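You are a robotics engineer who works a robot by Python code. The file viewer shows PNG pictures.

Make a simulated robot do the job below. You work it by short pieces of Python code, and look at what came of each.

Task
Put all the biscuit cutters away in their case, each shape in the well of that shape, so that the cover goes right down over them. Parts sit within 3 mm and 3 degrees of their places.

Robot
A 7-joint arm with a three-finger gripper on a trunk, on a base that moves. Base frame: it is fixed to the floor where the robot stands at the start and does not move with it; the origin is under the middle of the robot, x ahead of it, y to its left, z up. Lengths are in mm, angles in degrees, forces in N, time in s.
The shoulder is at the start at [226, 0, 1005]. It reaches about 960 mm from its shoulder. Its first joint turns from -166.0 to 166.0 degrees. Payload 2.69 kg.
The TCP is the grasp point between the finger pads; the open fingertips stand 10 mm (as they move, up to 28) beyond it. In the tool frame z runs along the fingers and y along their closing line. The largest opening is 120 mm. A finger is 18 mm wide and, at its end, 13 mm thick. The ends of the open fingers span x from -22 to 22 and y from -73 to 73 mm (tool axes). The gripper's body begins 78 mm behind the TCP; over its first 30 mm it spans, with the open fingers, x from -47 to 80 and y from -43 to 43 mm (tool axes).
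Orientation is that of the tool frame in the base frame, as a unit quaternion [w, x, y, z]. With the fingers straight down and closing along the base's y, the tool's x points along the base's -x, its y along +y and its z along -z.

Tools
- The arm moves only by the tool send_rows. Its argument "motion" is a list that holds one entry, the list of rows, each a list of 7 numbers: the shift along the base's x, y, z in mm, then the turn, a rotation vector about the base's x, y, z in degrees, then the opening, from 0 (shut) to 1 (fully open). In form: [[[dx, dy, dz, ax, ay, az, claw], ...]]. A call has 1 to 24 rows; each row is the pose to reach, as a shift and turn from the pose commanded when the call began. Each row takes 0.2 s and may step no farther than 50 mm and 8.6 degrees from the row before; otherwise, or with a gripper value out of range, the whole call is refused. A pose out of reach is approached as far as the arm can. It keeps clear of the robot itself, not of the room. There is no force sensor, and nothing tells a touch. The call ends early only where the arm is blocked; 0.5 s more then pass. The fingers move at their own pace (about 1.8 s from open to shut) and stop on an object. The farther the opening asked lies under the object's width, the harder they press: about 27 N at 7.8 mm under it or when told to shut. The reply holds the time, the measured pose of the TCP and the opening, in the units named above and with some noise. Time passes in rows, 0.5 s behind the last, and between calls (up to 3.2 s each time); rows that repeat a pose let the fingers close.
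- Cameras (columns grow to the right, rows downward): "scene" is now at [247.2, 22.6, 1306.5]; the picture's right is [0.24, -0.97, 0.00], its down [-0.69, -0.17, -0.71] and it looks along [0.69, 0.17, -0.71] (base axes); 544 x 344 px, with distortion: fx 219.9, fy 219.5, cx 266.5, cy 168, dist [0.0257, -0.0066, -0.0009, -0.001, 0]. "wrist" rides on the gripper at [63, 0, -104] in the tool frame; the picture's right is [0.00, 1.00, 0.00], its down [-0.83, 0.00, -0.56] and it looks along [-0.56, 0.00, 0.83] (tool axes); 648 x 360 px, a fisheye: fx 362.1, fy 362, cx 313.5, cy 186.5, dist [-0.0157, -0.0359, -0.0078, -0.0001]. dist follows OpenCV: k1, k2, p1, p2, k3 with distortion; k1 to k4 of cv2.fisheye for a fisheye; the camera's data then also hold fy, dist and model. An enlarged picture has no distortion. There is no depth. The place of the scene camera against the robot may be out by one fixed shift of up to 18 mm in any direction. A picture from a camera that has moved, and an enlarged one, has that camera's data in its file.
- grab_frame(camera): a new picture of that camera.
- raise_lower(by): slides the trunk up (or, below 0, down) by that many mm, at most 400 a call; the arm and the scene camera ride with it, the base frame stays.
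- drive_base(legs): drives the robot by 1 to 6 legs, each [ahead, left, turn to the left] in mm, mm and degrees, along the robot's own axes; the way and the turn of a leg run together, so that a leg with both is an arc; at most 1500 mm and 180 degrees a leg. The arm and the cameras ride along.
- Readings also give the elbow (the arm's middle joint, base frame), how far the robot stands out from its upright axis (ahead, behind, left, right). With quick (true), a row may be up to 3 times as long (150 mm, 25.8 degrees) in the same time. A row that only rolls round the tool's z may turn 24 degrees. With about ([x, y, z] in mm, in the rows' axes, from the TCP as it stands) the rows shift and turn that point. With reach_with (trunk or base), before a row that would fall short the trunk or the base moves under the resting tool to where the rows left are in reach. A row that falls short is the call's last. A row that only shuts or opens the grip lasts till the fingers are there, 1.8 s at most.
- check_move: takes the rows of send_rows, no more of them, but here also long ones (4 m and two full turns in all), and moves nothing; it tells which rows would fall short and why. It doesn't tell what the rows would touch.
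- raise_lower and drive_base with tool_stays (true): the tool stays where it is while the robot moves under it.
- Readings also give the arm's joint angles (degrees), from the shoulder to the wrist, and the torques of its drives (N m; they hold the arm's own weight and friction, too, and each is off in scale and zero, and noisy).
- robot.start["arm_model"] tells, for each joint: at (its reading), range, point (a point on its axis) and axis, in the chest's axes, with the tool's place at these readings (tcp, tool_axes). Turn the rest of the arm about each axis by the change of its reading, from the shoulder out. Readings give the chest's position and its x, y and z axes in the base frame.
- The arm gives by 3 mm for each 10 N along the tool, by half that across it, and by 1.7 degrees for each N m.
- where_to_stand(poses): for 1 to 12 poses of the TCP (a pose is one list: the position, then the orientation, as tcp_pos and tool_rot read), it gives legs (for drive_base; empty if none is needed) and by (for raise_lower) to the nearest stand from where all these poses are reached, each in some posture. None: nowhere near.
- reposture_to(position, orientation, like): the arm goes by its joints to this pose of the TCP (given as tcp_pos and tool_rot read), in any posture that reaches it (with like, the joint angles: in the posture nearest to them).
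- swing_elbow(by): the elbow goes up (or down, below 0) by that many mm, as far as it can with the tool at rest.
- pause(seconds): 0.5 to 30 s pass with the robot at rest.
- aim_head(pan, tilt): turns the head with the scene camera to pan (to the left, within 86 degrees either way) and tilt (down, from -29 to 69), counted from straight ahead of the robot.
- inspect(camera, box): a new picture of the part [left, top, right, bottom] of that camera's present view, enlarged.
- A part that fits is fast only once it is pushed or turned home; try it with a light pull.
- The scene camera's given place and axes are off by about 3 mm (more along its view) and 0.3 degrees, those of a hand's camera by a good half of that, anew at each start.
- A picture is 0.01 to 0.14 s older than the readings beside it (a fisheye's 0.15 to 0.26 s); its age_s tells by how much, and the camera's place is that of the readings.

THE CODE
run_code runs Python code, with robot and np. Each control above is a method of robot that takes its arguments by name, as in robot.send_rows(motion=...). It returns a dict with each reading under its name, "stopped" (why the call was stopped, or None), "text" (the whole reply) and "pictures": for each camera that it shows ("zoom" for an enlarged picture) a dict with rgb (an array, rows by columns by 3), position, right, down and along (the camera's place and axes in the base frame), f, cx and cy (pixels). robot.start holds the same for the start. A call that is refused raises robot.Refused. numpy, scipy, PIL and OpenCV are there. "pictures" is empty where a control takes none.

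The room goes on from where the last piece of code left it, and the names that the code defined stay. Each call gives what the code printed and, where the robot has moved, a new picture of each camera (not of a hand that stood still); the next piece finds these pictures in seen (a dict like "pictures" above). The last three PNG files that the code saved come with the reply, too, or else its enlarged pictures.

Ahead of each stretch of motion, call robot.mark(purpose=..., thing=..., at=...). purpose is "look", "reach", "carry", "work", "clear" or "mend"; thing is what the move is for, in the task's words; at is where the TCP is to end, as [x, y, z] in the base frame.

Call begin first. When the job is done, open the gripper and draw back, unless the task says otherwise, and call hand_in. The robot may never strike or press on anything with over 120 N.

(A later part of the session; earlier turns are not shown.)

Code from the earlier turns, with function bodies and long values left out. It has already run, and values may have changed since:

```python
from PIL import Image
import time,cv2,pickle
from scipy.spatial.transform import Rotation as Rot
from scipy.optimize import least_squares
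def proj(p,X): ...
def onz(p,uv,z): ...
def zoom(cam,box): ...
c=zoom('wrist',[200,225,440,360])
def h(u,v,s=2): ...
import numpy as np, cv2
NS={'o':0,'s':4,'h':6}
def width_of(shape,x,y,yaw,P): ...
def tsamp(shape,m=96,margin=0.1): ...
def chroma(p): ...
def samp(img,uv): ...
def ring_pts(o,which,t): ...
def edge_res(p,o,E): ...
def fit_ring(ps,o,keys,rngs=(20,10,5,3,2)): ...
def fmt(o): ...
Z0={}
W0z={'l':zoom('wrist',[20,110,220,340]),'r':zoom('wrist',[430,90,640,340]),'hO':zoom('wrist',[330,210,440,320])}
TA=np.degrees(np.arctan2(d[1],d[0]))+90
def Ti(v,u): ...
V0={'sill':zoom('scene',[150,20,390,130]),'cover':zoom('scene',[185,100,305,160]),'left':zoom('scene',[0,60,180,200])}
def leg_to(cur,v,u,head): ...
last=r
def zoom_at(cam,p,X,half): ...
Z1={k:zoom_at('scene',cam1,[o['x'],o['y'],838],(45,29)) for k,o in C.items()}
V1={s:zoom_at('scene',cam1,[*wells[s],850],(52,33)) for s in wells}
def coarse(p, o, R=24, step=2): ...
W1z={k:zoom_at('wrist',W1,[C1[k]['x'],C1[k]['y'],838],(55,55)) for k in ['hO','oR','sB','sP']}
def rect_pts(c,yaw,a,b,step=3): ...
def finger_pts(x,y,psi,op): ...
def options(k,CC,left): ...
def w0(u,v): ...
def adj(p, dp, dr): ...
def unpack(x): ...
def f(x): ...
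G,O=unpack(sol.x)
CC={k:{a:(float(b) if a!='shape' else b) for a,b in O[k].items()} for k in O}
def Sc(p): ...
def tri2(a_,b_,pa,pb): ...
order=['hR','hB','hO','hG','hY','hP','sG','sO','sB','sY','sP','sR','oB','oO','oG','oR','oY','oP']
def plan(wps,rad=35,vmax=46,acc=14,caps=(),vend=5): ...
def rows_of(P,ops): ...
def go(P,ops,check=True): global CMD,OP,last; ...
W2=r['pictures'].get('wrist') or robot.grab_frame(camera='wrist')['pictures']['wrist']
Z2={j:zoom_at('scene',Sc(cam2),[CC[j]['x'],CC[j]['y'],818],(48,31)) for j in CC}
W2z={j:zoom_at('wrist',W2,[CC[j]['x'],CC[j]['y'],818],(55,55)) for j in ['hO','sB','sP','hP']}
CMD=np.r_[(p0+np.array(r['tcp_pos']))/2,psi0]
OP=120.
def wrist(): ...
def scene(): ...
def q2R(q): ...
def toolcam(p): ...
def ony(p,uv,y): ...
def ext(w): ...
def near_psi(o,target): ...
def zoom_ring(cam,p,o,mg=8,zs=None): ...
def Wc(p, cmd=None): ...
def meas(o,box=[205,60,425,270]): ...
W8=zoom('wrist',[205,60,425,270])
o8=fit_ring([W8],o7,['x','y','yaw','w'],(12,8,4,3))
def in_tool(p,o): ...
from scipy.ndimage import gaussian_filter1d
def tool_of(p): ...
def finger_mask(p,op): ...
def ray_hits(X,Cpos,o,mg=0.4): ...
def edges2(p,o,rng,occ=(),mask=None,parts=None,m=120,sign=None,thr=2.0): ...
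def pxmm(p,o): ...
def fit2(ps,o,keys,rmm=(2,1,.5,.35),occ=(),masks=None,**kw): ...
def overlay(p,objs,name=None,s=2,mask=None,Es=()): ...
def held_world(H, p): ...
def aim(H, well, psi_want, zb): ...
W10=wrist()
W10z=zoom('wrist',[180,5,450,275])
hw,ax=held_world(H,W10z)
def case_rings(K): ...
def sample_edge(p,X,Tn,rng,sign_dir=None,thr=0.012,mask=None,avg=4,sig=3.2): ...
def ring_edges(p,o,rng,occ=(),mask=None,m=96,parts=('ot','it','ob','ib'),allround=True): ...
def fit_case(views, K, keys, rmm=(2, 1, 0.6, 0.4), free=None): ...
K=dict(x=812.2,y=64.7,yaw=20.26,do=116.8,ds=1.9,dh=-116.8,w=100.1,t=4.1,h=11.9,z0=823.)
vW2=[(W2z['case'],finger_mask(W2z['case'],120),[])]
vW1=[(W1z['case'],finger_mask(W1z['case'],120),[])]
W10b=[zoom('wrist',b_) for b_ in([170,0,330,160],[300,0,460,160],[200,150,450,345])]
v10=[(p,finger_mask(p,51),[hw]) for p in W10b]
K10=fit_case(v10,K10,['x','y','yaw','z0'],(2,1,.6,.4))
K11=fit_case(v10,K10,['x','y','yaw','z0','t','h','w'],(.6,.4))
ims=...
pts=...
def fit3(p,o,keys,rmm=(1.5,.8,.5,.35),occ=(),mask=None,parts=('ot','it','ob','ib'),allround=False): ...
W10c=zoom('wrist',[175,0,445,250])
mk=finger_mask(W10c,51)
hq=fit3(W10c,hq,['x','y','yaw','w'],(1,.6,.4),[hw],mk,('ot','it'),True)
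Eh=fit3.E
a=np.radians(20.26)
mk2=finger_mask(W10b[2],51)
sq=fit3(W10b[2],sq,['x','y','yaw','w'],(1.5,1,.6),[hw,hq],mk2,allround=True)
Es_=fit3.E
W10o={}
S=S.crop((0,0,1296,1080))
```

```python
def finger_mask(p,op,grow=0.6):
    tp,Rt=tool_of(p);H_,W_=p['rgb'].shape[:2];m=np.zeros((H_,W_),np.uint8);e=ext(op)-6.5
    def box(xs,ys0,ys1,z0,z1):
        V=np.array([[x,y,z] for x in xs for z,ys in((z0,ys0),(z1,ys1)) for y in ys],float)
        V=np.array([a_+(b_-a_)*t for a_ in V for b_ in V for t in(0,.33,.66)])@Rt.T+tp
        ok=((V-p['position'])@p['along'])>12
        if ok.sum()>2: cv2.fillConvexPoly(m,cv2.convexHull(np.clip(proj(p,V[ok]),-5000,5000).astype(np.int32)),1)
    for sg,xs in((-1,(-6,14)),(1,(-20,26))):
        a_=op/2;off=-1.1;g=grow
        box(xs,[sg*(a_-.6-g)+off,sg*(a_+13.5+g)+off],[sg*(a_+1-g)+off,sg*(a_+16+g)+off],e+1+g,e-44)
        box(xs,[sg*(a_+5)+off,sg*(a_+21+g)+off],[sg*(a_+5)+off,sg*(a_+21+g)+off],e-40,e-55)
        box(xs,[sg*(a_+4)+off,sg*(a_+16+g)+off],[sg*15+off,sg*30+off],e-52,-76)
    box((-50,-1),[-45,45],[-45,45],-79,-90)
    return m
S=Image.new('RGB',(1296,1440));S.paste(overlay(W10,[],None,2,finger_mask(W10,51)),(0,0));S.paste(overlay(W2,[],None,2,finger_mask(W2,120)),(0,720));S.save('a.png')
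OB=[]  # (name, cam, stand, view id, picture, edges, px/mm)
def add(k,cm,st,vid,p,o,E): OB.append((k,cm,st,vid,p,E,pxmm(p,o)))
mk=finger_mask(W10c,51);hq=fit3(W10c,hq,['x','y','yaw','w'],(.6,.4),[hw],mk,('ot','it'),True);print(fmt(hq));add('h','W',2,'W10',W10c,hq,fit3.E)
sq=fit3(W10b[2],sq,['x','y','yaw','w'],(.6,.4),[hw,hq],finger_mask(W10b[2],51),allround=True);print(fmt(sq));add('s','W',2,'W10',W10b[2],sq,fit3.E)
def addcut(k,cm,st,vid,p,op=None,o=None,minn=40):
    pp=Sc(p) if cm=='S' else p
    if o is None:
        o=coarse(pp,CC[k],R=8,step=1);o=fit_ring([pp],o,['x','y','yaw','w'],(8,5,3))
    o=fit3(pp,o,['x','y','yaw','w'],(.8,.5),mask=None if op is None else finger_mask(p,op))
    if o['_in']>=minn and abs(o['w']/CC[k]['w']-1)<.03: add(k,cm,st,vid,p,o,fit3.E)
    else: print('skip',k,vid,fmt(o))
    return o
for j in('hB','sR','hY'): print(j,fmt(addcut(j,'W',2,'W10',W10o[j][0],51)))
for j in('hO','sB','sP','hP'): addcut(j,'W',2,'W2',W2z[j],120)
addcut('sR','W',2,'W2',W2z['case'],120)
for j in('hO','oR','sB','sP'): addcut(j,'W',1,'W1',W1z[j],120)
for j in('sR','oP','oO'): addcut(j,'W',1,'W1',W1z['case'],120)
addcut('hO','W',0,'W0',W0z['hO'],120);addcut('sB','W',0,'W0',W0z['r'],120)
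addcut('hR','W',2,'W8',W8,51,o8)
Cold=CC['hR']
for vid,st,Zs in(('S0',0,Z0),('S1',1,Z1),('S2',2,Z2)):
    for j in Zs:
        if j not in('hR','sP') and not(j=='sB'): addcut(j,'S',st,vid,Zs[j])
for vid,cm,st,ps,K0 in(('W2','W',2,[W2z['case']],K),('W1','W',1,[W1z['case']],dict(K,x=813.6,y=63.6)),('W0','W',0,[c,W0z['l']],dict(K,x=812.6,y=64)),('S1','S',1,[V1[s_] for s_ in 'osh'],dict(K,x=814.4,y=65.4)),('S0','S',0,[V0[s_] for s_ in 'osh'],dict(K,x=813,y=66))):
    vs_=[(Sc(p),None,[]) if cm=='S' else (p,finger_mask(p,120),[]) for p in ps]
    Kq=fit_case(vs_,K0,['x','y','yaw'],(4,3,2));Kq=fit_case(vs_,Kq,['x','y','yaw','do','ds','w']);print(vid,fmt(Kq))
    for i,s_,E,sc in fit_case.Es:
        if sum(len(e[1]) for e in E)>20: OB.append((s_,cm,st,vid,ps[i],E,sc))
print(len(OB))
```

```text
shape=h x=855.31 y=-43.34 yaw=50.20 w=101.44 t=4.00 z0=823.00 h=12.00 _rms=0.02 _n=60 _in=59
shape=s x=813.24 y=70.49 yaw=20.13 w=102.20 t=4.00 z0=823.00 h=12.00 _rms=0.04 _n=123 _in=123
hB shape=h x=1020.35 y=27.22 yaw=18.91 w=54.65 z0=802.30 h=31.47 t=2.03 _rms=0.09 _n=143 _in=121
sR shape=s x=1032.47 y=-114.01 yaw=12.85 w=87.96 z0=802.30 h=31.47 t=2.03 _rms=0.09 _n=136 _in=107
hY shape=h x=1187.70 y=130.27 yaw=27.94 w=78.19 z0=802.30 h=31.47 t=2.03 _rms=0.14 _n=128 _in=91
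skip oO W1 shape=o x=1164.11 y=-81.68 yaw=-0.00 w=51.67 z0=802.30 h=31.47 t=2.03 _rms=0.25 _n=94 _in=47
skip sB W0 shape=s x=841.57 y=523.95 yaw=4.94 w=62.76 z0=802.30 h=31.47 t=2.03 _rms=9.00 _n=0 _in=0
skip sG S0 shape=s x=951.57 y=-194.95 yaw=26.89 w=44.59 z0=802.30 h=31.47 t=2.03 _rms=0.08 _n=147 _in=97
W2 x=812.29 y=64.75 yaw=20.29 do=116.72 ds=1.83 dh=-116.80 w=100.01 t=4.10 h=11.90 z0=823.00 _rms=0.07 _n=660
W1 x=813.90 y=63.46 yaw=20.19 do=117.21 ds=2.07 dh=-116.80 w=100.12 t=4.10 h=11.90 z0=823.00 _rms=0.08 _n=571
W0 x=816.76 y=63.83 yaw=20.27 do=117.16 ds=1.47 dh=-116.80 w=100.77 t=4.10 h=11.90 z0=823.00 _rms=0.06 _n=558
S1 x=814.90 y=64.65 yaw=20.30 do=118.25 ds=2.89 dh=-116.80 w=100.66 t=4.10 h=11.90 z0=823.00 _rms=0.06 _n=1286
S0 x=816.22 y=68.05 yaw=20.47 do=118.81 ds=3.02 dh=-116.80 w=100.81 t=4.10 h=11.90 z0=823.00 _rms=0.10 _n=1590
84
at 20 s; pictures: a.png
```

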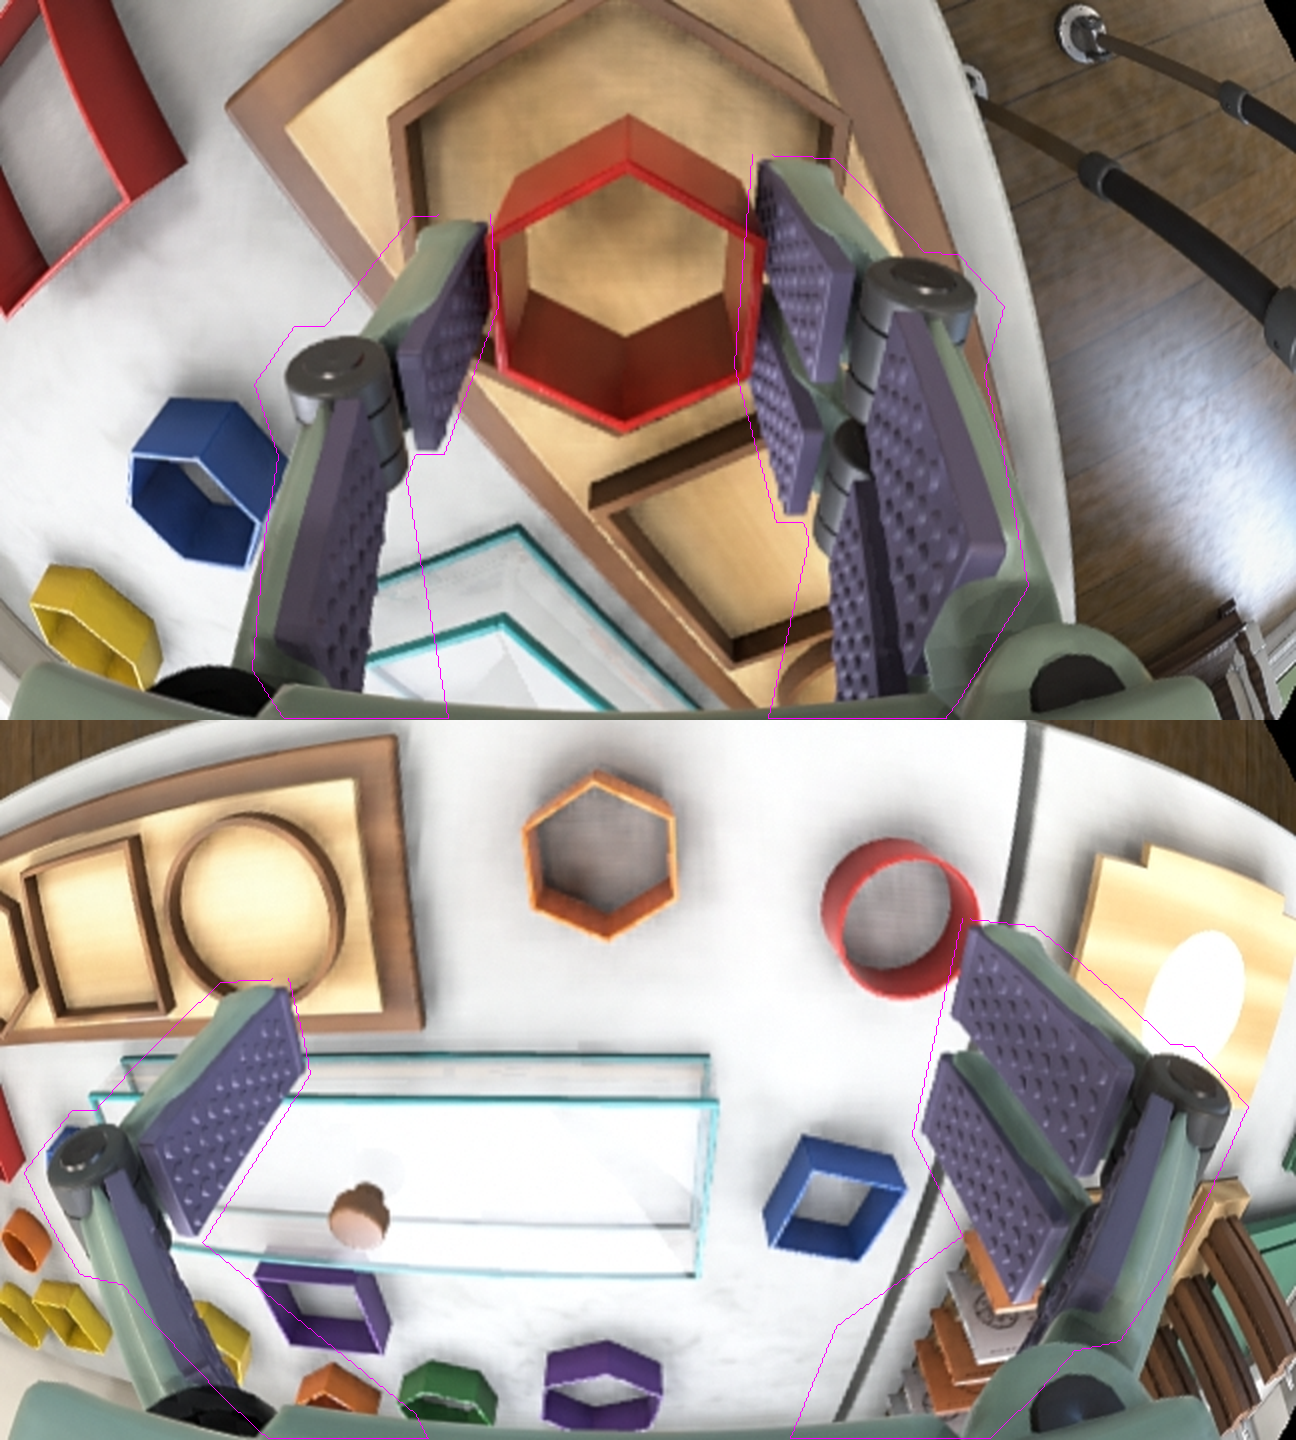

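```python
BASE={0:np.array([0,0.]),1:np.array([308.,-101.]),2:np.array([350.3,-43.])}
def bundle(OB,init=None,fprior=0.002,verbose=True):
    cut=[k for k in CC if any(o[0]==k for o in OB)];vids=sorted({o[3] for o in OB});sts=sorted({o[2] for o in OB}-{2})
    P0={'sp':G['sp'],'sr':G['sr'],'wp':np.zeros(3),'wr':np.zeros(3),'fs':np.zeros(2),'z0':[802.3],'h':[31.5],'t':[2.0],'case':[813.,65.,20.25,116.,1.9,99.5,4.,12.,825.]}
    sig={'sp':10,'sr':.35,'wp':np.array([1.5,1.5,3.]),'wr':.2,'fs':fprior}
    for s_ in sts: P0['st%d'%s_]=np.zeros(3);sig['st%d'%s_]=np.array([2,2,.15])
    for v_ in vids: P0['v'+v_]=np.zeros(6);sig['v'+v_]=np.r_[[.3]*3,[.04]*3]
    for k in cut: P0[k]=[CC[k]['x'],CC[k]['y'],CC[k]['yaw'],CC[k]['w']]
    if init: P0.update({k:v for k,v in init.items() if k in P0})
    names=list(P0);idx={};n=0
    for k in names: idx[k]=np.arange(n,n+len(P0[k]));n+=len(P0[k])
    x0=np.concatenate([np.array(P0[k],float) for k in names])
    def one(x,ob):
        k,cm,st,vid,p,E,sc=ob;g=lambda k_:x[idx[k_]]
        q=adj(p,g('sp' if cm=='S' else 'wp')+g('v'+vid)[:3],g('sr' if cm=='S' else 'wr')+g('v'+vid)[3:]);q['f']=p['f']*(1+g('fs')[int(cm=='W')])
        if st!=2:
            b_=g('st%d'%st);Rz=Rot.from_euler('z',b_[2],degrees=True).as_matrix();c_=np.r_[BASE[st],0]
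            q['position']=Rz@(q['position']-c_)+c_+[b_[0],b_[1],0]
            for a_ in('right','down','along'): q[a_]=Rz@q[a_]
        if len(k)==1:
            c_=g('case');o=case_rings(dict(x=c_[0],y=c_[1],yaw=c_[2],do=c_[3],ds=c_[4],dh=-c_[3],w=c_[5],t=c_[6],h=c_[7],z0=c_[8]))[k]
        else:
            c_=g(k);o=dict(shape=k[0],x=c_[0],y=c_[1],yaw=c_[2],w=c_[3],z0=g('z0')[0],h=g('h')[0],t=g('t')[0])
        return edge_res(q,o,E)/sc/(0.35 if cm=='W' else 0.6)
    def prior(x): return np.concatenate([x[idx[k]]/sig[k] for k in sig]+[[x[idx[k]][2] for k in cut if k[0]=='o']])
    x=x0.copy()
    for it in range(8):
        Hs=np.zeros((n,n));gr=np.zeros(n);med=[]
        for ob in OB:
            k,cm,st,vid=ob[:4];ids=np.concatenate([idx[j] for j in (['sp','sr'] if cm=='S' else ['wp','wr'])+['fs','v'+vid]+(['st%d'%st] if st!=2 else [])+(['case'] if len(k)==1 else [k,'z0','h','t'])])
            r0=one(x,ob);J=np.empty((len(r0),len(ids)))
            for a_,i in enumerate(ids):
                x2=x.copy();x2[i]+=1e-4;J[:,a_]=(one(x2,ob)-r0)/1e-4
            w_=1/(1+(r0/(3 if it<3 else .7))**2);Hs[np.ix_(ids,ids)]+=J.T@(J*w_[:,None]);gr[ids]+=J.T@(r0*w_);med.append((k,vid,np.median(np.abs(r0))*(0.35 if cm=='W' else .6)))
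        r0=prior(x);J=np.array([(prior(x+np.eye(n)[i]*1e-4)-r0)/1e-4 for i in range(n)]).T;Hs+=J.T@J+np.eye(n)*1e-6;gr+=J.T@r0
        x=x-np.linalg.solve(Hs,gr)
    sd=np.sqrt(np.diag(np.linalg.inv(Hs)));out={k:x[idx[k]] for k in names}
    if verbose:
        for k in names: print(k,out[k].round(4 if k=='fs' else 2),sd[idx[k]].round(4 if k=='fs' else 2) if k in('wp','wr','fs','z0','case','sp') else '')
        print([(k,v,round(m,2)) for k,v,m in med if m>.2])
    return out
t_=time.time();B=bundle(OB);print(time.time()-t_)
```

```text
sp [ 4.39  1.95 -8.19] [1.22 1.52 2.2 ]
sr [0.11 0.15 0.32] 
wp [0.73 1.53 4.42] [0.97 1.26 2.07]
wr [ 0.15 -0.05 -0.21] [0.03 0.07 0.1 ]
fs [-0.0026 -0.001 ] [0.0006 0.0007]
z0 [800.06] [2.15]
h [31.2] 
t [2.29] 
case [814.81  67.49  20.45 116.16   1.99  99.29   3.98  11.9  823.31] [0.77 0.81 0.12 0.23 0.03 0.2  0.02 0.03 2.15]
st0 [ 1.42 -1.78  0.1 ] 
st1 [-0.28  0.39  0.04] 
vS0 [ 0.92 -0.43  0.39 -0.02  0.07  0.04] 
vS1 [-0.3   0.23 -0.12  0.01 -0.01 -0.01] 
vS2 [-0.61  0.2  -0.28  0.01 -0.06 -0.03] 
vW0 [ 0.71 -0.46 -0.65  0.03  0.1   0.06] 
vW1 [-0.23  0.16  0.31  0.02  0.01 -0.02] 
vW10 [ 0.05 -0.1   0.17 -0.02 -0.08 -0.08] 
vW2 [-0.51  0.43  0.25 -0.03 -0.03  0.03] 
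vW8 [-0.    0.03 -0.04  0.   -0.01 -0.  ] 
hP [1081.1   463.33   42.54   88.14] 
hG [1150.82  354.72    4.31   71.21] 
hY [1188.23  134.59   28.03   79.01] 
hB [1020.63   31.14   18.97   54.73] 
hR [1171.54 -284.07  -14.7    46.83] 
hO [700.69 328.12  -5.    63.27] 
sO [1202.82  262.36  -29.89   53.23] 
sP [1060.53  244.11   21.54   80.19] 
sY [1266.71  -43.44   28.29   71.47] 
sR [1033.32 -110.39   13.07   88.38] 
sG [ 952.37 -193.84   26.79   46.35] 
oY [ 1.3456e+03 -1.5293e+02  4.0000e-02  7.9480e+01] 
oO [ 1.16717e+03 -7.82300e+01  2.00000e-02  5.46700e+01] 
oP [ 1.19465e+03 -2.00740e+02 -8.00000e-02  8.83000e+01] 
oB [ 1.04293e+03 -2.95540e+02  2.00000e-02  4.62500e+01] 
oG [ 9.2749e+02 -2.9045e+02  1.0000e-02  6.3090e+01] 
oR [ 6.7446e+02  4.6783e+02 -2.0000e-02  7.1640e+01] 
sB [841.87 525.18   5.25  63.26] 
[('hB', 'W10', np.float64(0.21)), ('sR', 'W1', np.float64(0.29)), ('hG', 'S0', np.float64(0.27)), ('hB', 'S0', np.float64(0.41)), ('hO', 'S0', np.float64(0.61)), ('sY', 'S0', np.float64(0.28)), ('oY', 'S0', np.float64(0.23)), ('oO', 'S0', np.float64(0.46)), ('oB', 'S0', np.float64(0.3)), ('hP', 'S1', np.float64(0.23)), ('hG', 'S1', np.float64(0.26)), ('hY', 'S1', np.float64(0.21)), ('sY', 'S1', np.float64(0.2)), ('oY', 'S1', np.float64(0.25)), ('oO', 'S1', np.float64(0.2)), ('hP', 'S2', np.float64(0.26)), ('hG', 'S2', np.float64(0.25)), ('hY', 'S2', np.float64(0.4)), ('oY', 'S2', np.float64(0.24))]
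19.201998949050903
at 20 s; pictures: none, as the robot has not moved
```

```python
def Wk(p):
    q=adj(p,B['wp'],B['wr']);q['f']=p['f']*(1+B['fs'][1]);q['raw']={k:v for k,v in p.items() if k in('position','right','down','along','f','cx','cy','fy','dist','model','rgb')}
    if 'fy' in p: q['fy']=p['fy']*(1+B['fs'][1])
    return q
def Sc(p):
    q=adj(p,B['sp'],B['sr']);q['f']=p['f']*(1+B['fs'][0])
    if 'fy' in p: q['fy']=p['fy']*(1+B['fs'][0])
    return q
def fmask(p,op): return finger_mask(p['raw'],op)
ZT=float(B['z0'][0]);HC=31.3;TW=2.1
c_=B['case'];K=dict(x=c_[0],y=c_[1],yaw=c_[2],do=c_[3],ds=c_[4],dh=-c_[3],w=c_[5],t=c_[6],h=c_[7],z0=c_[8]);WL=case_rings(K)
for k in CC:
    if k in B: CC[k]=dict(shape=k[0],x=float(B[k][0]),y=float(B[k][1]),yaw=float(B[k][2]),w=float(B[k][3]),z0=ZT,h=HC,t=TW)
pg=Wk(W8);og=fit3(pg,CC['hR'],['x','y','yaw','w'],(1.5,.8,.5,.35),mask=fmask(pg,51));print(fmt(og))
print(fmt(fit3(pg,og,['x','y','yaw','w','h','t'],(.5,.35),mask=fmask(pg,51))))
H=dict(o=og,p=pg)
p=Wk(W10c);hw,ax=held_world(H,p);print('held',fmt(hw))
wq=fit3(p,WL['h'],['x','y','yaw','z0'],(1,.6,.4),[hw],fmask(p,51),('ot','it'),True);print('well',fmt(wq),fmt(WL['h']))
d=np.array([wq['x']-hw['x'],wq['y']-hw['y'],wq['z0']-hw['z0'],(wq['yaw']-hw['yaw']+30)%60-30]);print(d)
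Tg=CMD+d+[0,0,1.5,0]
P=plan([CMD,[Tg[0],Tg[1],CMD[2]-6,Tg[3]],Tg],rad=4,vmax=10,vend=2)
r=go(np.r_[P,P[-1:]],OP)
p=Wk(zoom('wrist',[150,0,480,290]));hw,ax=held_world(H,p);print('held',fmt(hw),ax)
wq=fit3(p,wq,['x','y','yaw','z0'],(1.5,1,.6,.4),[hw],fmask(p,51),('ot','it'),True);print('well',fmt(wq));overlay(p,[wq,hw],'a.png',2,None,[fit3.E])
```

```text
shape=h x=1171.51 y=-284.13 yaw=-14.83 w=46.58 z0=800.06 h=31.30 t=2.10 _rms=0.05 _n=150 _in=142
shape=h x=1171.52 y=-284.13 yaw=-14.70 w=46.67 z0=800.06 h=31.51 t=2.17 _rms=0.03 _n=150 _in=147
held shape=h x=852.97 y=-43.38 yaw=-10.02 w=46.58 z0=842.75 h=31.30 t=2.10 _rms=0.05 _n=150 _in=142
well shape=h x=855.12 y=-41.45 yaw=50.42 w=99.29 t=3.98 z0=823.52 h=11.90 _rms=0.02 _n=60 _in=60 shape=h x=855.39 y=-41.35 yaw=50.45 w=99.29 t=3.98 z0=823.31 h=11.90
[  2.14122099   1.92687917 -19.23378124   0.44304226]
t 21.1 n 4 cmd [855.5 -40.2 864.3  81.1] tcp-cmd [-1.2  0.3 -0.2] w 50.9 q [-37.7, 104.8, 76.7, 139.0, 70.2, 87.3, 17.1] elbow z 1104.5 trunk 31.0
held shape=h x=854.80 y=-41.13 yaw=-9.55 w=46.58 z0=825.00 h=31.30 t=2.10 _rms=0.05 _n=150 _in=142 [0.00468105 0.00379226 0.99992148]
well shape=h x=855.24 y=-41.49 yaw=50.40 w=99.29 t=3.98 z0=822.79 h=11.90 _rms=0.04 _n=92 _in=91
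at 21 s; pictures: scene, wrist, a.png
```

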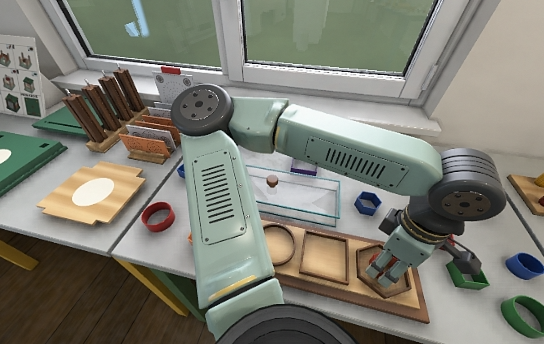

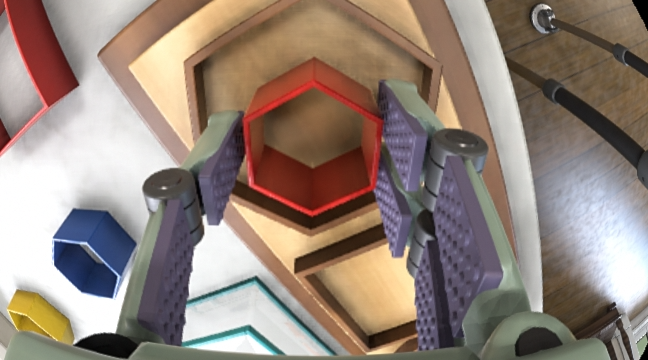

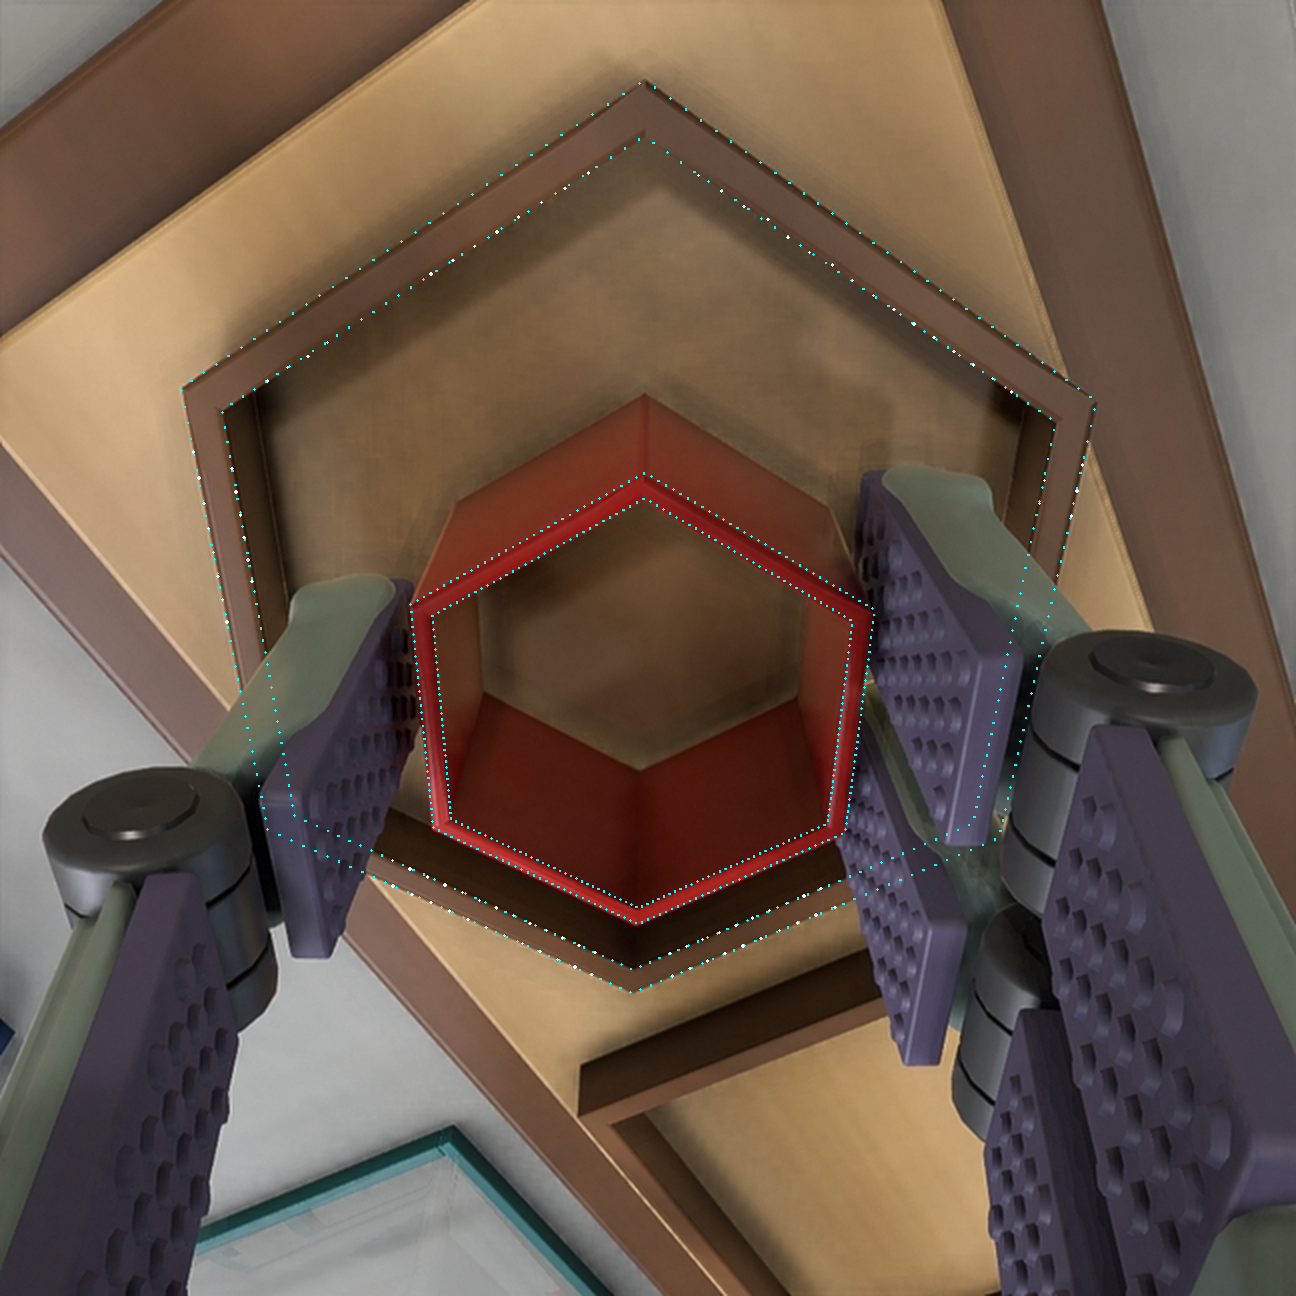

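```python
Tg=CMD+[0.4,-0.35,-2.1,0]
r=go([Tg,Tg],OP)
robot.mark(purpose='clear',thing='red hexagonal biscuit cutter',at=[float(CMD[0]),float(CMD[1]),905.])
r=go([Tg],56.5)
p=Wk(zoom('wrist',[150,0,480,290]));hw,ax=held_world(H,p);print('as held',fmt(hw))
oq=fit3(p,hw,['x','y','yaw','z0'],(1.5,1,.6,.4),mask=fmask(p,56));print('cutter',fmt(oq));E1_=fit3.E
wq=fit3(p,wq,['x','y','yaw','z0'],(1.5,1,.6,.4),[oq],fmask(p,56),('ot','it'),True);print('well',fmt(wq));overlay(p,[wq,oq],'a.png',2,None,[fit3.E,E1_])
```

```text
t 21.6 n 2 cmd [855.9 -40.5 862.2  81.1] tcp-cmd [-0.1  0.6  0.8] w 50.9 q [-37.7, 104.7, 77.0, 139.1, 70.6, 87.1, 17.0] elbow z 1104.5 trunk 31.0
t 22.2 n 1 cmd [855.9 -40.5 862.2  81.1] tcp-cmd [-0.1  0.6  0.8] w 56.8 q [-37.7, 104.7, 77.0, 139.2, 70.6, 87.1, 17.0] elbow z 1104.5 trunk 31.0
as held shape=h x=854.74 y=-39.10 yaw=-9.52 w=46.58 z0=824.35 h=31.30 t=2.10 _rms=0.05 _n=150 _in=142
cutter shape=h x=854.86 y=-39.02 yaw=-9.89 w=46.58 z0=824.63 h=31.30 t=2.10 _rms=0.06 _n=160 _in=151
well shape=h x=855.47 y=-41.05 yaw=52.04 w=99.29 t=3.98 z0=821.46 h=11.90 _rms=0.15 _n=62 _in=43
at 22 s; pictures: scene, wrist, a.png
```

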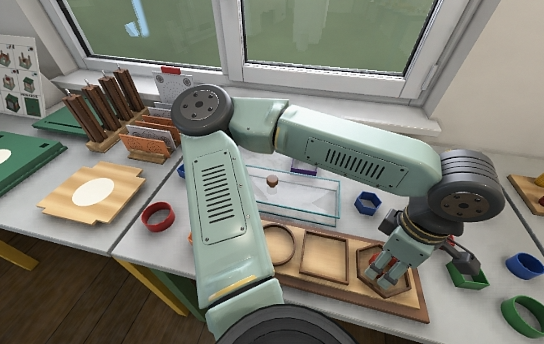

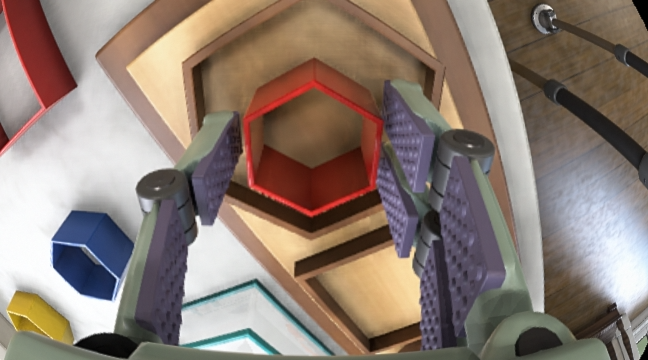

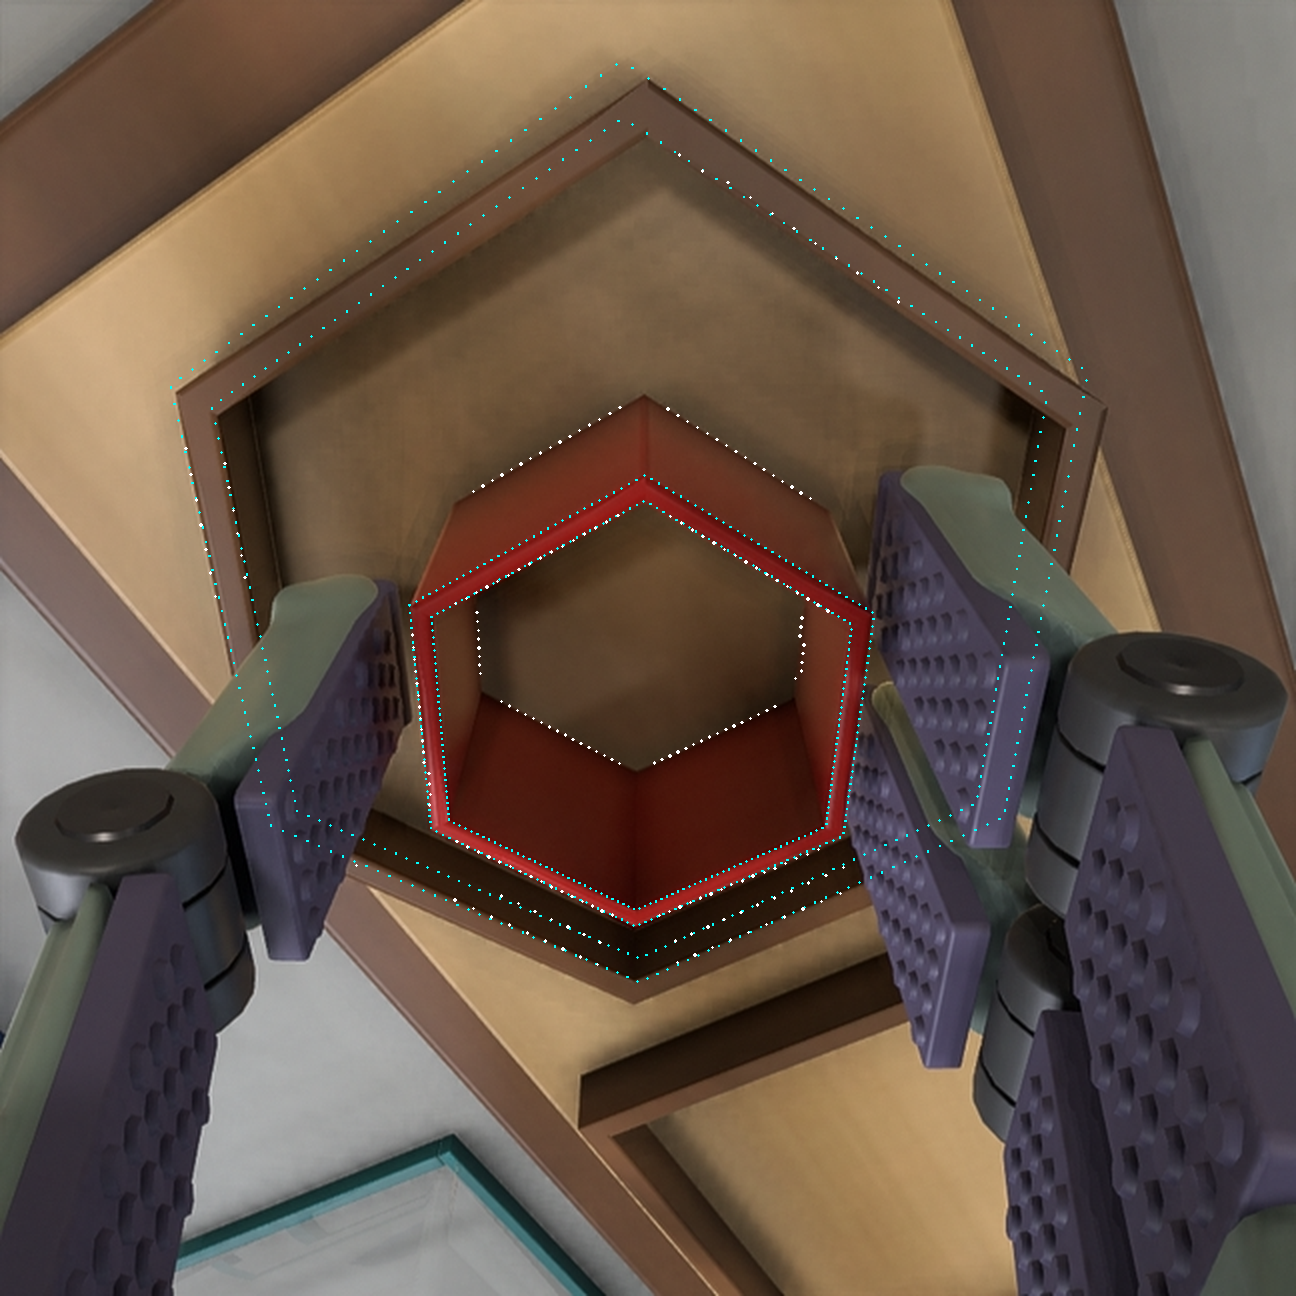

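```python
def model_pts(p,o,occ,mask,m=72,parts=('ot','it','ob','ib')):
    Cp=np.array(p['position']);t0=tsamp(o['shape'],m,.1);Xs=[];Ts=[];H_,W_=p['rgb'].shape[:2]
    for wh in parts:
        X,N,Tn=ring_pts(o,wh,t0);v=Cp-X;f=(v[:,:2]*N[:,:2]).sum(1)/np.linalg.norm(v,axis=1)
        if wh=='ot': ok=(f<-0.01)|(f>0.16)
        elif wh=='it': ok=(f>0.01)|(f<-0.16)
        elif wh=='ob': ok=f>0.12
        else:
            Q=X+v*(o['h']/v[:,2])[:,None];ok=(f<-0.12)&(width_of(o['shape'],o['x'],o['y'],o['yaw'],Q)<o['w']-2*o['t']-3)
        for q in occ: ok&=~ray_hits(X,Cp,q,q.get('mg',0.6))
        ok&=(-v@p['along'])>20;uv=proj(p,X);ok&=(uv[:,0]>12)&(uv[:,0]<W_-12)&(uv[:,1]>12)&(uv[:,1]<H_-12)
        if mask is not None: ok&=mask[np.clip(uv[:,1],0,H_-1).astype(int),np.clip(uv[:,0],0,W_-1).astype(int)]==0
        Xs.append(X[ok]);Ts.append(Tn[ok])
    return np.vstack(Xs),np.vstack(Ts)
def grads(p):
    if '_gx' not in p:
        F=np.log(p['rgb'].astype(np.float32)+25);F=cv2.GaussianBlur(F,(0,0),1.1)-0.8*cv2.GaussianBlur(F,(0,0),4)
        p['_gy'],p['_gx']=np.gradient(F,axis=(0,1))
    return p['_gx'],p['_gy']
def search(views,objs,R=4.,Rz=3.,step=.4):
    # best common shift of objs; views: (p,mask,occluders)
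    g=np.arange(-R,R+.01,step);gz=np.arange(-Rz,Rz+.01,.6) if Rz else np.array([0.]);D=np.stack(np.meshgrid(g,g,gz,indexing='ij'),-1).reshape(-1,3);S=np.zeros(len(D));n_=0
    for p,mk,occ in views:
        L=[model_pts(p,o,[dict(q,mg=1.5) for q in occ]+[q for q in objs if q is not o],mk,parts=o.get('parts',('ot','it','ob','ib'))) for o in objs];X=np.vstack([l[0] for l in L]);Tn=np.vstack([l[1] for l in L])
        if len(X)==0: continue
        gx,gy=grads(p);uv=proj(p,X);tt=proj(p,X+Tn*.1)-uv;tt/=np.linalg.norm(tt,axis=1)[:,None];n=np.c_[tt[:,1],-tt[:,0]]
        J=np.stack([((proj(p,X+np.eye(3)[i]*.5)-proj(p,X-np.eye(3)[i]*.5))*n).sum(1) for i in range(3)],1)
        M=int(np.abs(J).sum(1).max()*max(R,Rz))+2;s=np.arange(-M,M+.01,.5);Gd=uv[:,None]+n[:,None]*s[None,:,None]
        pr=sum(samp(gx,Gd+tt[:,None]*k)*n[:,0,None,None]+samp(gy,Gd+tt[:,None]*k)*n[:,1,None,None] for k in(-2,0,2))/3
        pr=np.linalg.norm(pr,axis=2);pr=pr/(pr+0.03)
        idx=np.clip(np.rint((J@D.T+M)*2).astype(int),0,len(s)-1);S+=np.take_along_axis(pr,idx,1).sum(0);n_+=len(X)
    i=S.argmax();far=np.linalg.norm((D-D[i])[:,:2],axis=1)>1.3
    return D[i],round(S[i]/n_,3),round(S[far].max()/n_,3),n_
def moved(o,d,c):
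    a=np.radians(d[3]);R_=np.array([[np.cos(a),-np.sin(a)],[np.sin(a),np.cos(a)]]);xy=R_@(np.array([o['x'],o['y']])-c)+c+d[:2]
    return dict(o,x=float(xy[0]),y=float(xy[1]),z0=float(o['z0']+d[2]),yaw=float(o['yaw']+d[3]))
def fit_rigid(views,objs,c,R=4.,Rz=3.,rmm=(.9,.6,.4),fixz=False,verbose=True):
    c=np.array(c,float);d=np.zeros(4)
    if R:
        s_=search(views,objs,R,0 if fixz else Rz);d[:3]=s_[0]
    for p,_,_ in views: sample_edge(p,np.zeros((1,3)),np.ones((1,3)),2)
    for rg in rmm:
        cur=[moved(o,d,c) for o in objs];Es=[]
        for vi,(p,mk,occ) in enumerate(views):
            for i,o in enumerate(cur):
                if (np.array([o['x'],o['y'],o['z0']])-p['position'])@p['along']<30: continue
                sc=pxmm(p,o);E=ring_edges(p,o,max(1.5,rg*sc),list(occ)+[q for q in cur if q is not o],mk,parts=o.get('parts',('ot','it','ob','ib')));Es.append((vi,i,E,sc))
        d0=d.copy()
        def f(x): return np.concatenate([edge_res(views[vi][0],moved(objs[i],x,c),E)/sc*objs[i].get('wt',1) for vi,i,E,sc in Es]+[(x-d0)*.03,[x[2]*(30 if fixz else 0)]])
        sol=least_squares(f,d0,loss='cauchy',f_scale=max(.1,rg/4));d=sol.x
    rr=sol.fun[:-5];fit_rigid.Es=Es;sd=np.sqrt(np.diag(np.linalg.inv(sol.jac.T@sol.jac)))*.3
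    fit_rigid.q=dict(n=len(rr),inl=int((np.abs(rr)<.25).sum()),sd=sd.round(2),search=s_[1:3] if R else None)
    if verbose: print('  rigid',d.round(2),fit_rigid.q)
    return d,[moved(o,d,c) for o in objs]
def wviews(op,occ=(),boxes=([120,0,330,210],[300,0,510,210],[195,120,435,345])):
    out=[]
    for b_ in boxes:
        p=Wk(zoom('wrist',b_));out.append((p,fmask(p,op),list(occ)))
    return out
def sheet2(views,objs,name,Es=None):
    S=Image.new('RGB',(648*min(2,len(views)),648*((len(views)+1)//2)))
    for j,(p,mk,occ) in enumerate(views): S.paste(overlay(p,list(objs)+list(occ),None,1,None,[E for vi,i,E,sc in (Es or []) if vi==j]),(648*(j%2),648*(j//2)))
    S.save(name)
for s_ in WL: WL[s_]['parts']=('ot','it','ob')
vs_=wviews(56,[oq])
d,cur=fit_rigid(vs_,[WL['h']],[WL['h']['x'],WL['h']['y']]);print(fmt(cur[0]));Es=fit_rigid.Es
d2,cur2=fit_rigid(vs_,[WL['h'],WL['s']],[WL['h']['x'],WL['h']['y']]);print(fmt(cur2[0]))
d3,cc_=fit_rigid([(p,mk,[]) for p,mk,_ in vs_],[oq],[oq['x'],oq['y']],R=1,Rz=1.2);print(fmt(cc_[0]))
sheet2(vs_,cur,'a.png',Es)
```

```text
rigid [-0.49  1.82  1.52 -0.07] {'n': 107, 'inl': 106, 'sd': array([0.06, 0.05, 0.1 , 0.16]), 'search': (np.float64(0.715), np.float64(0.641))}
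shape=h x=854.90 y=-39.53 yaw=50.38 w=99.29 t=3.98 z0=824.83 h=11.90 parts=('ot', 'it', 'ob')
  rigid [-0.48  1.8   1.6  -0.23] {'n': 200, 'inl': 193, 'sd': array([0.06, 0.06, 0.08, 0.05]), 'search': (np.float64(0.757), np.float64(0.694))}
shape=h x=854.91 y=-39.55 yaw=50.22 w=99.29 t=3.98 z0=824.90 h=11.90 parts=('ot', 'it', 'ob')
  rigid [ 0.    0.02 -0.01 -0.12] {'n': 429, 'inl': 420, 'sd': array([0.03, 0.06, 0.11, 0.21]), 'search': (np.float64(0.742), np.float64(0.612))}
shape=h x=854.87 y=-38.99 yaw=-10.01 w=46.58 z0=824.62 h=31.30 t=2.10 _rms=0.06 _n=160 _in=151
at 22 s; pictures: a.png
```

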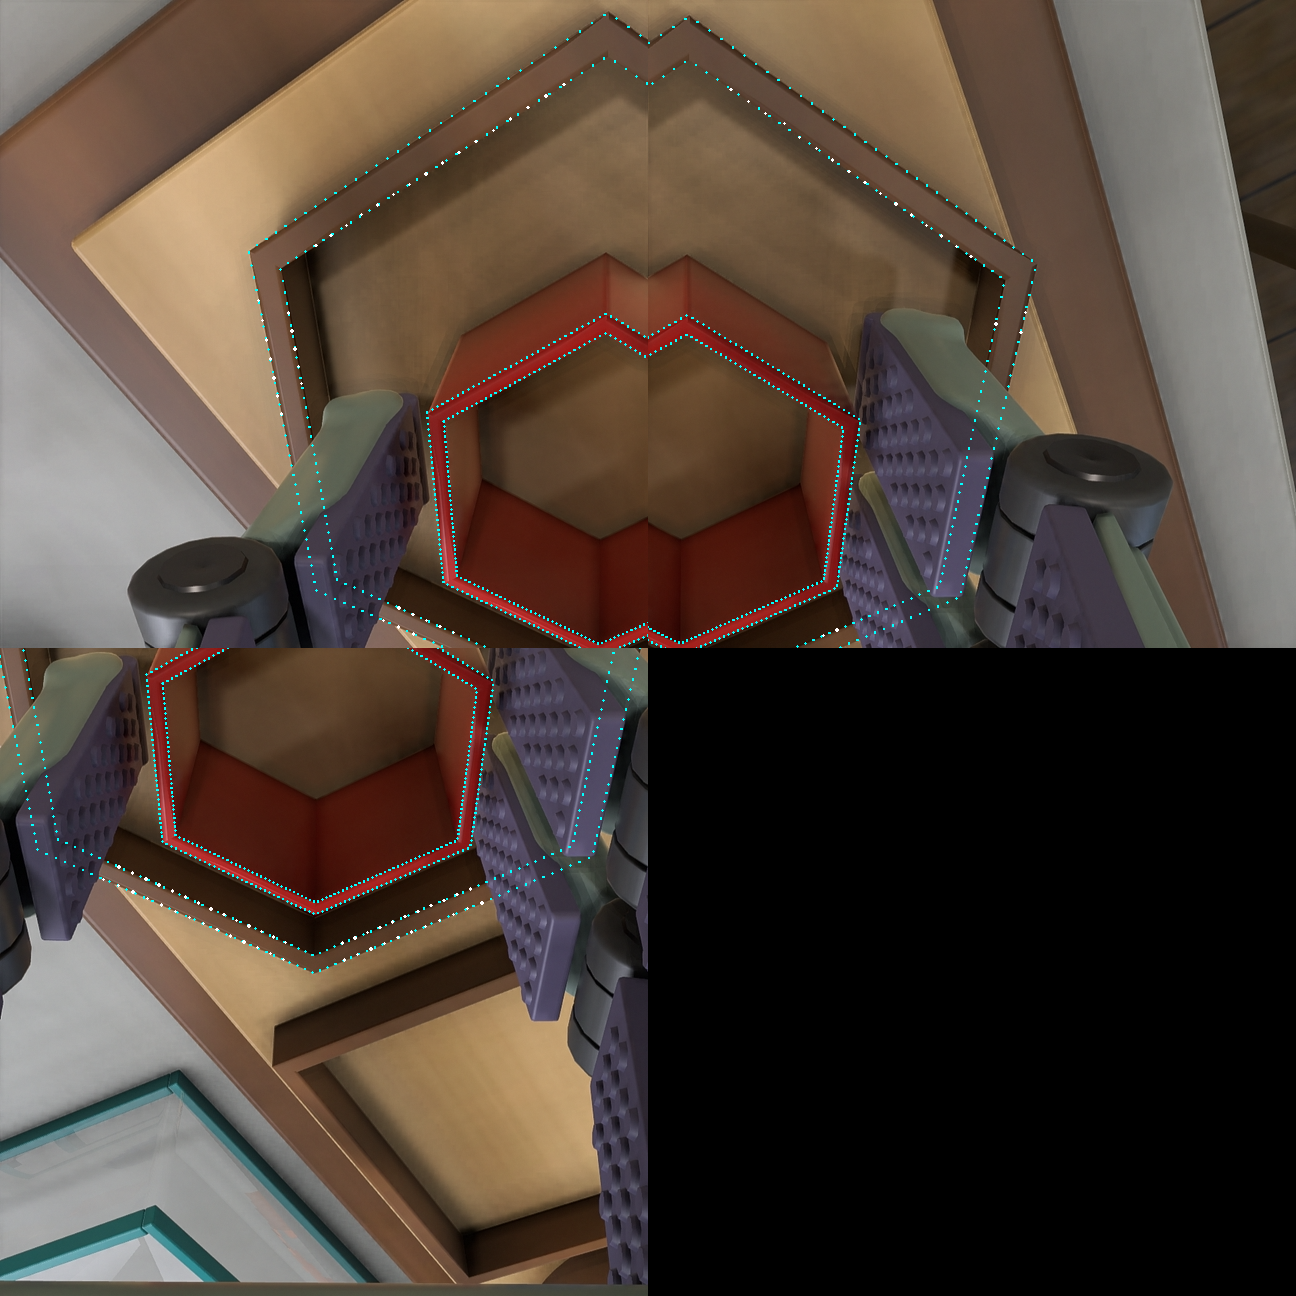

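```python
SZ={k:46.45+8.35*(i%6) for i,k in enumerate(order)}
for k in CC: CC[k].update(w=SZ[k],h=31.5,t=2.1)
COL=dict(R='red',B='blue',O='orange',G='green',Y='yellow',P='purple');SHP=dict(h='hexagonal',s='square',o='round')
def nm(k): return f"{COL[k[1]]} {SHP[k[0]]} biscuit cutter"
NEST={'h':[],'s':[],'o':[]}
def wrap(a,st): return (a+st/2)%st-st/2
def record(k,oc,wq):
    w0=WL[k[0]];o=dict(CC[k],x=w0['x']+oc['x']-wq['x'],y=w0['y']+oc['y']-wq['y'],z0=w0['z0'],yaw=w0['yaw']+(wrap(oc['yaw']-wq['yaw'],360/NS[k[0]]) if k[0]!='o' else 0),k=k)
    NEST[k[0]]=[q for q in NEST[k[0]] if q['k']!=k]+[o]
    print(f"{k} placed: off ({oc['x']-wq['x']:.2f},{oc['y']-wq['y']:.2f}) dz {oc['z0']-wq['z0']:.2f} yaw {o['yaw']-w0['yaw']:.2f}")
record('hR',cc_[0],cur[0])
KNOB=np.array(Ti(951,-68))
def shoulder():
    ca=np.array(last['chest axes']);return np.array(last['chest position'])[:2]+100*ca[0][:2]
def route(A,Bp,zt,zcA,zcB,vend=3,capA=None,capB=None):
    A=np.array(A,float);Bp=np.array(Bp,float);S=shoulder();wps=[A,[A[0],A[1],zt,A[3]]];rads=[(max(3,zt-zcA),70)]
    ts=np.linspace(0,1,50)[:,None];L=A[:2]+(Bp[:2]-A[:2])*ts;dd=np.linalg.norm(L-S,axis=1);i=dd.argmin()
    if dd[i]<280 and 2<i<47:
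        v=S+(L[i]-S)/dd[i]*(290+0.6*(290-dd[i]));t=float(ts[i,0]);wps.append([v[0],v[1],zt,A[3]+(Bp[3]-A[3])*t]);rads.append((120,120))
    wps+=[[Bp[0],Bp[1],zt,Bp[3]],Bp];rads.append((80,max(3,zt-zcB)))
    caps=[(max(1,zcA-A[2]),capA or 22),(-max(1,zcB-Bp[2]),capB or 17)]
    return plan(wps,rad=rads,caps=caps,vend=vend,acc=17,vmax=48)
def near_knob(A,Bp):
    L=np.array(A[:2])+(np.array(Bp[:2])-A[:2])*np.linspace(0,1,60)[:,None];return np.linalg.norm(L-KNOB,axis=1).min()<105
def zgrasp(k): return ZT+15+ext(SZ[k]+4.3)-0.4
def reach(k,psi_t,extra=18,zstop=None):
    o=CC[k];psi=near_psi(o,TA+psi_t);zg=zgrasp(k)
    Bp=[o['x'],o['y'],zg if zstop is None else zstop,psi];robot.mark(purpose='reach',thing=nm(k),at=[float(o['x']),float(o['y']),float(zg)])
    zt=918 if near_knob(CMD,Bp) else 905
    P=route(CMD,Bp,zt,CMD[2]+24,min(zt-4,max(zg+32,Bp[2]+1)));i0=np.argmax(P[:,2]>CMD[2]+26)
    go(P,np.where(np.arange(len(P))>i0,SZ[k]+extra,OP));return look_pick(k)
def look_pick(k,o=None,R=5):
    global PK
    o=o or CC[k];W=wrist();p=Wk(zoom_ring('wrist',Wk(W),o,22));v=[(p,fmask(p,last['gripper_width']),[])]
    d,cur=fit_rigid(v,[o],[o['x'],o['y']],R=R,Rz=4,rmm=(1.2,.8,.5,.35));q=cur[0]
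    tp,Rt=tool_of(p['raw']);off=(np.array([q['x'],q['y'],q['z0']])-tp)@Rt;psi_m=np.degrees(np.arctan2(-Rt[0,1],Rt[1,1]))
    dy=wrap(q['yaw']+90-psi_m,360/NS[k[0]]) if k[0]!='o' else 0.
    print(k,'in tool',off.round(2),'yaw',round(dy,2),'tips above foot',round(off[2]-ext(SZ[k]+4.3),1));sheet2(v,cur,'a.png',fit_rigid.Es)
    PK=dict(k=k,o=q,p=p,off=off,dy=dy,Rt=Rt,q=fit_rigid.q);return PK
reach('hB',88);
```

```text
hR placed: off (-0.04,0.53) dz -0.22 yaw -0.39
t 24.4 n 9 cmd [1020.6   31.1  841.2  109. ] tcp-cmd [-1.1  1.5 -1.4] w 72.8 q [-35.6, 103.1, 88.2, 111.5, 77.0, 86.9, 15.9] elbow z 1089.7 trunk 31.0
  rigid [-1.89 -0.88 -1.05  0.16] {'n': 277, 'inl': 267, 'sd': array([0.04, 0.06, 0.12, 0.2 ]), 'search': (np.float64(0.776), np.float64(0.58))}
hB in tool [-0.91  0.06 42.48] yaw 0.21 tips above foot 15.9
at 24 s; pictures: scene, wrist, a.png
```

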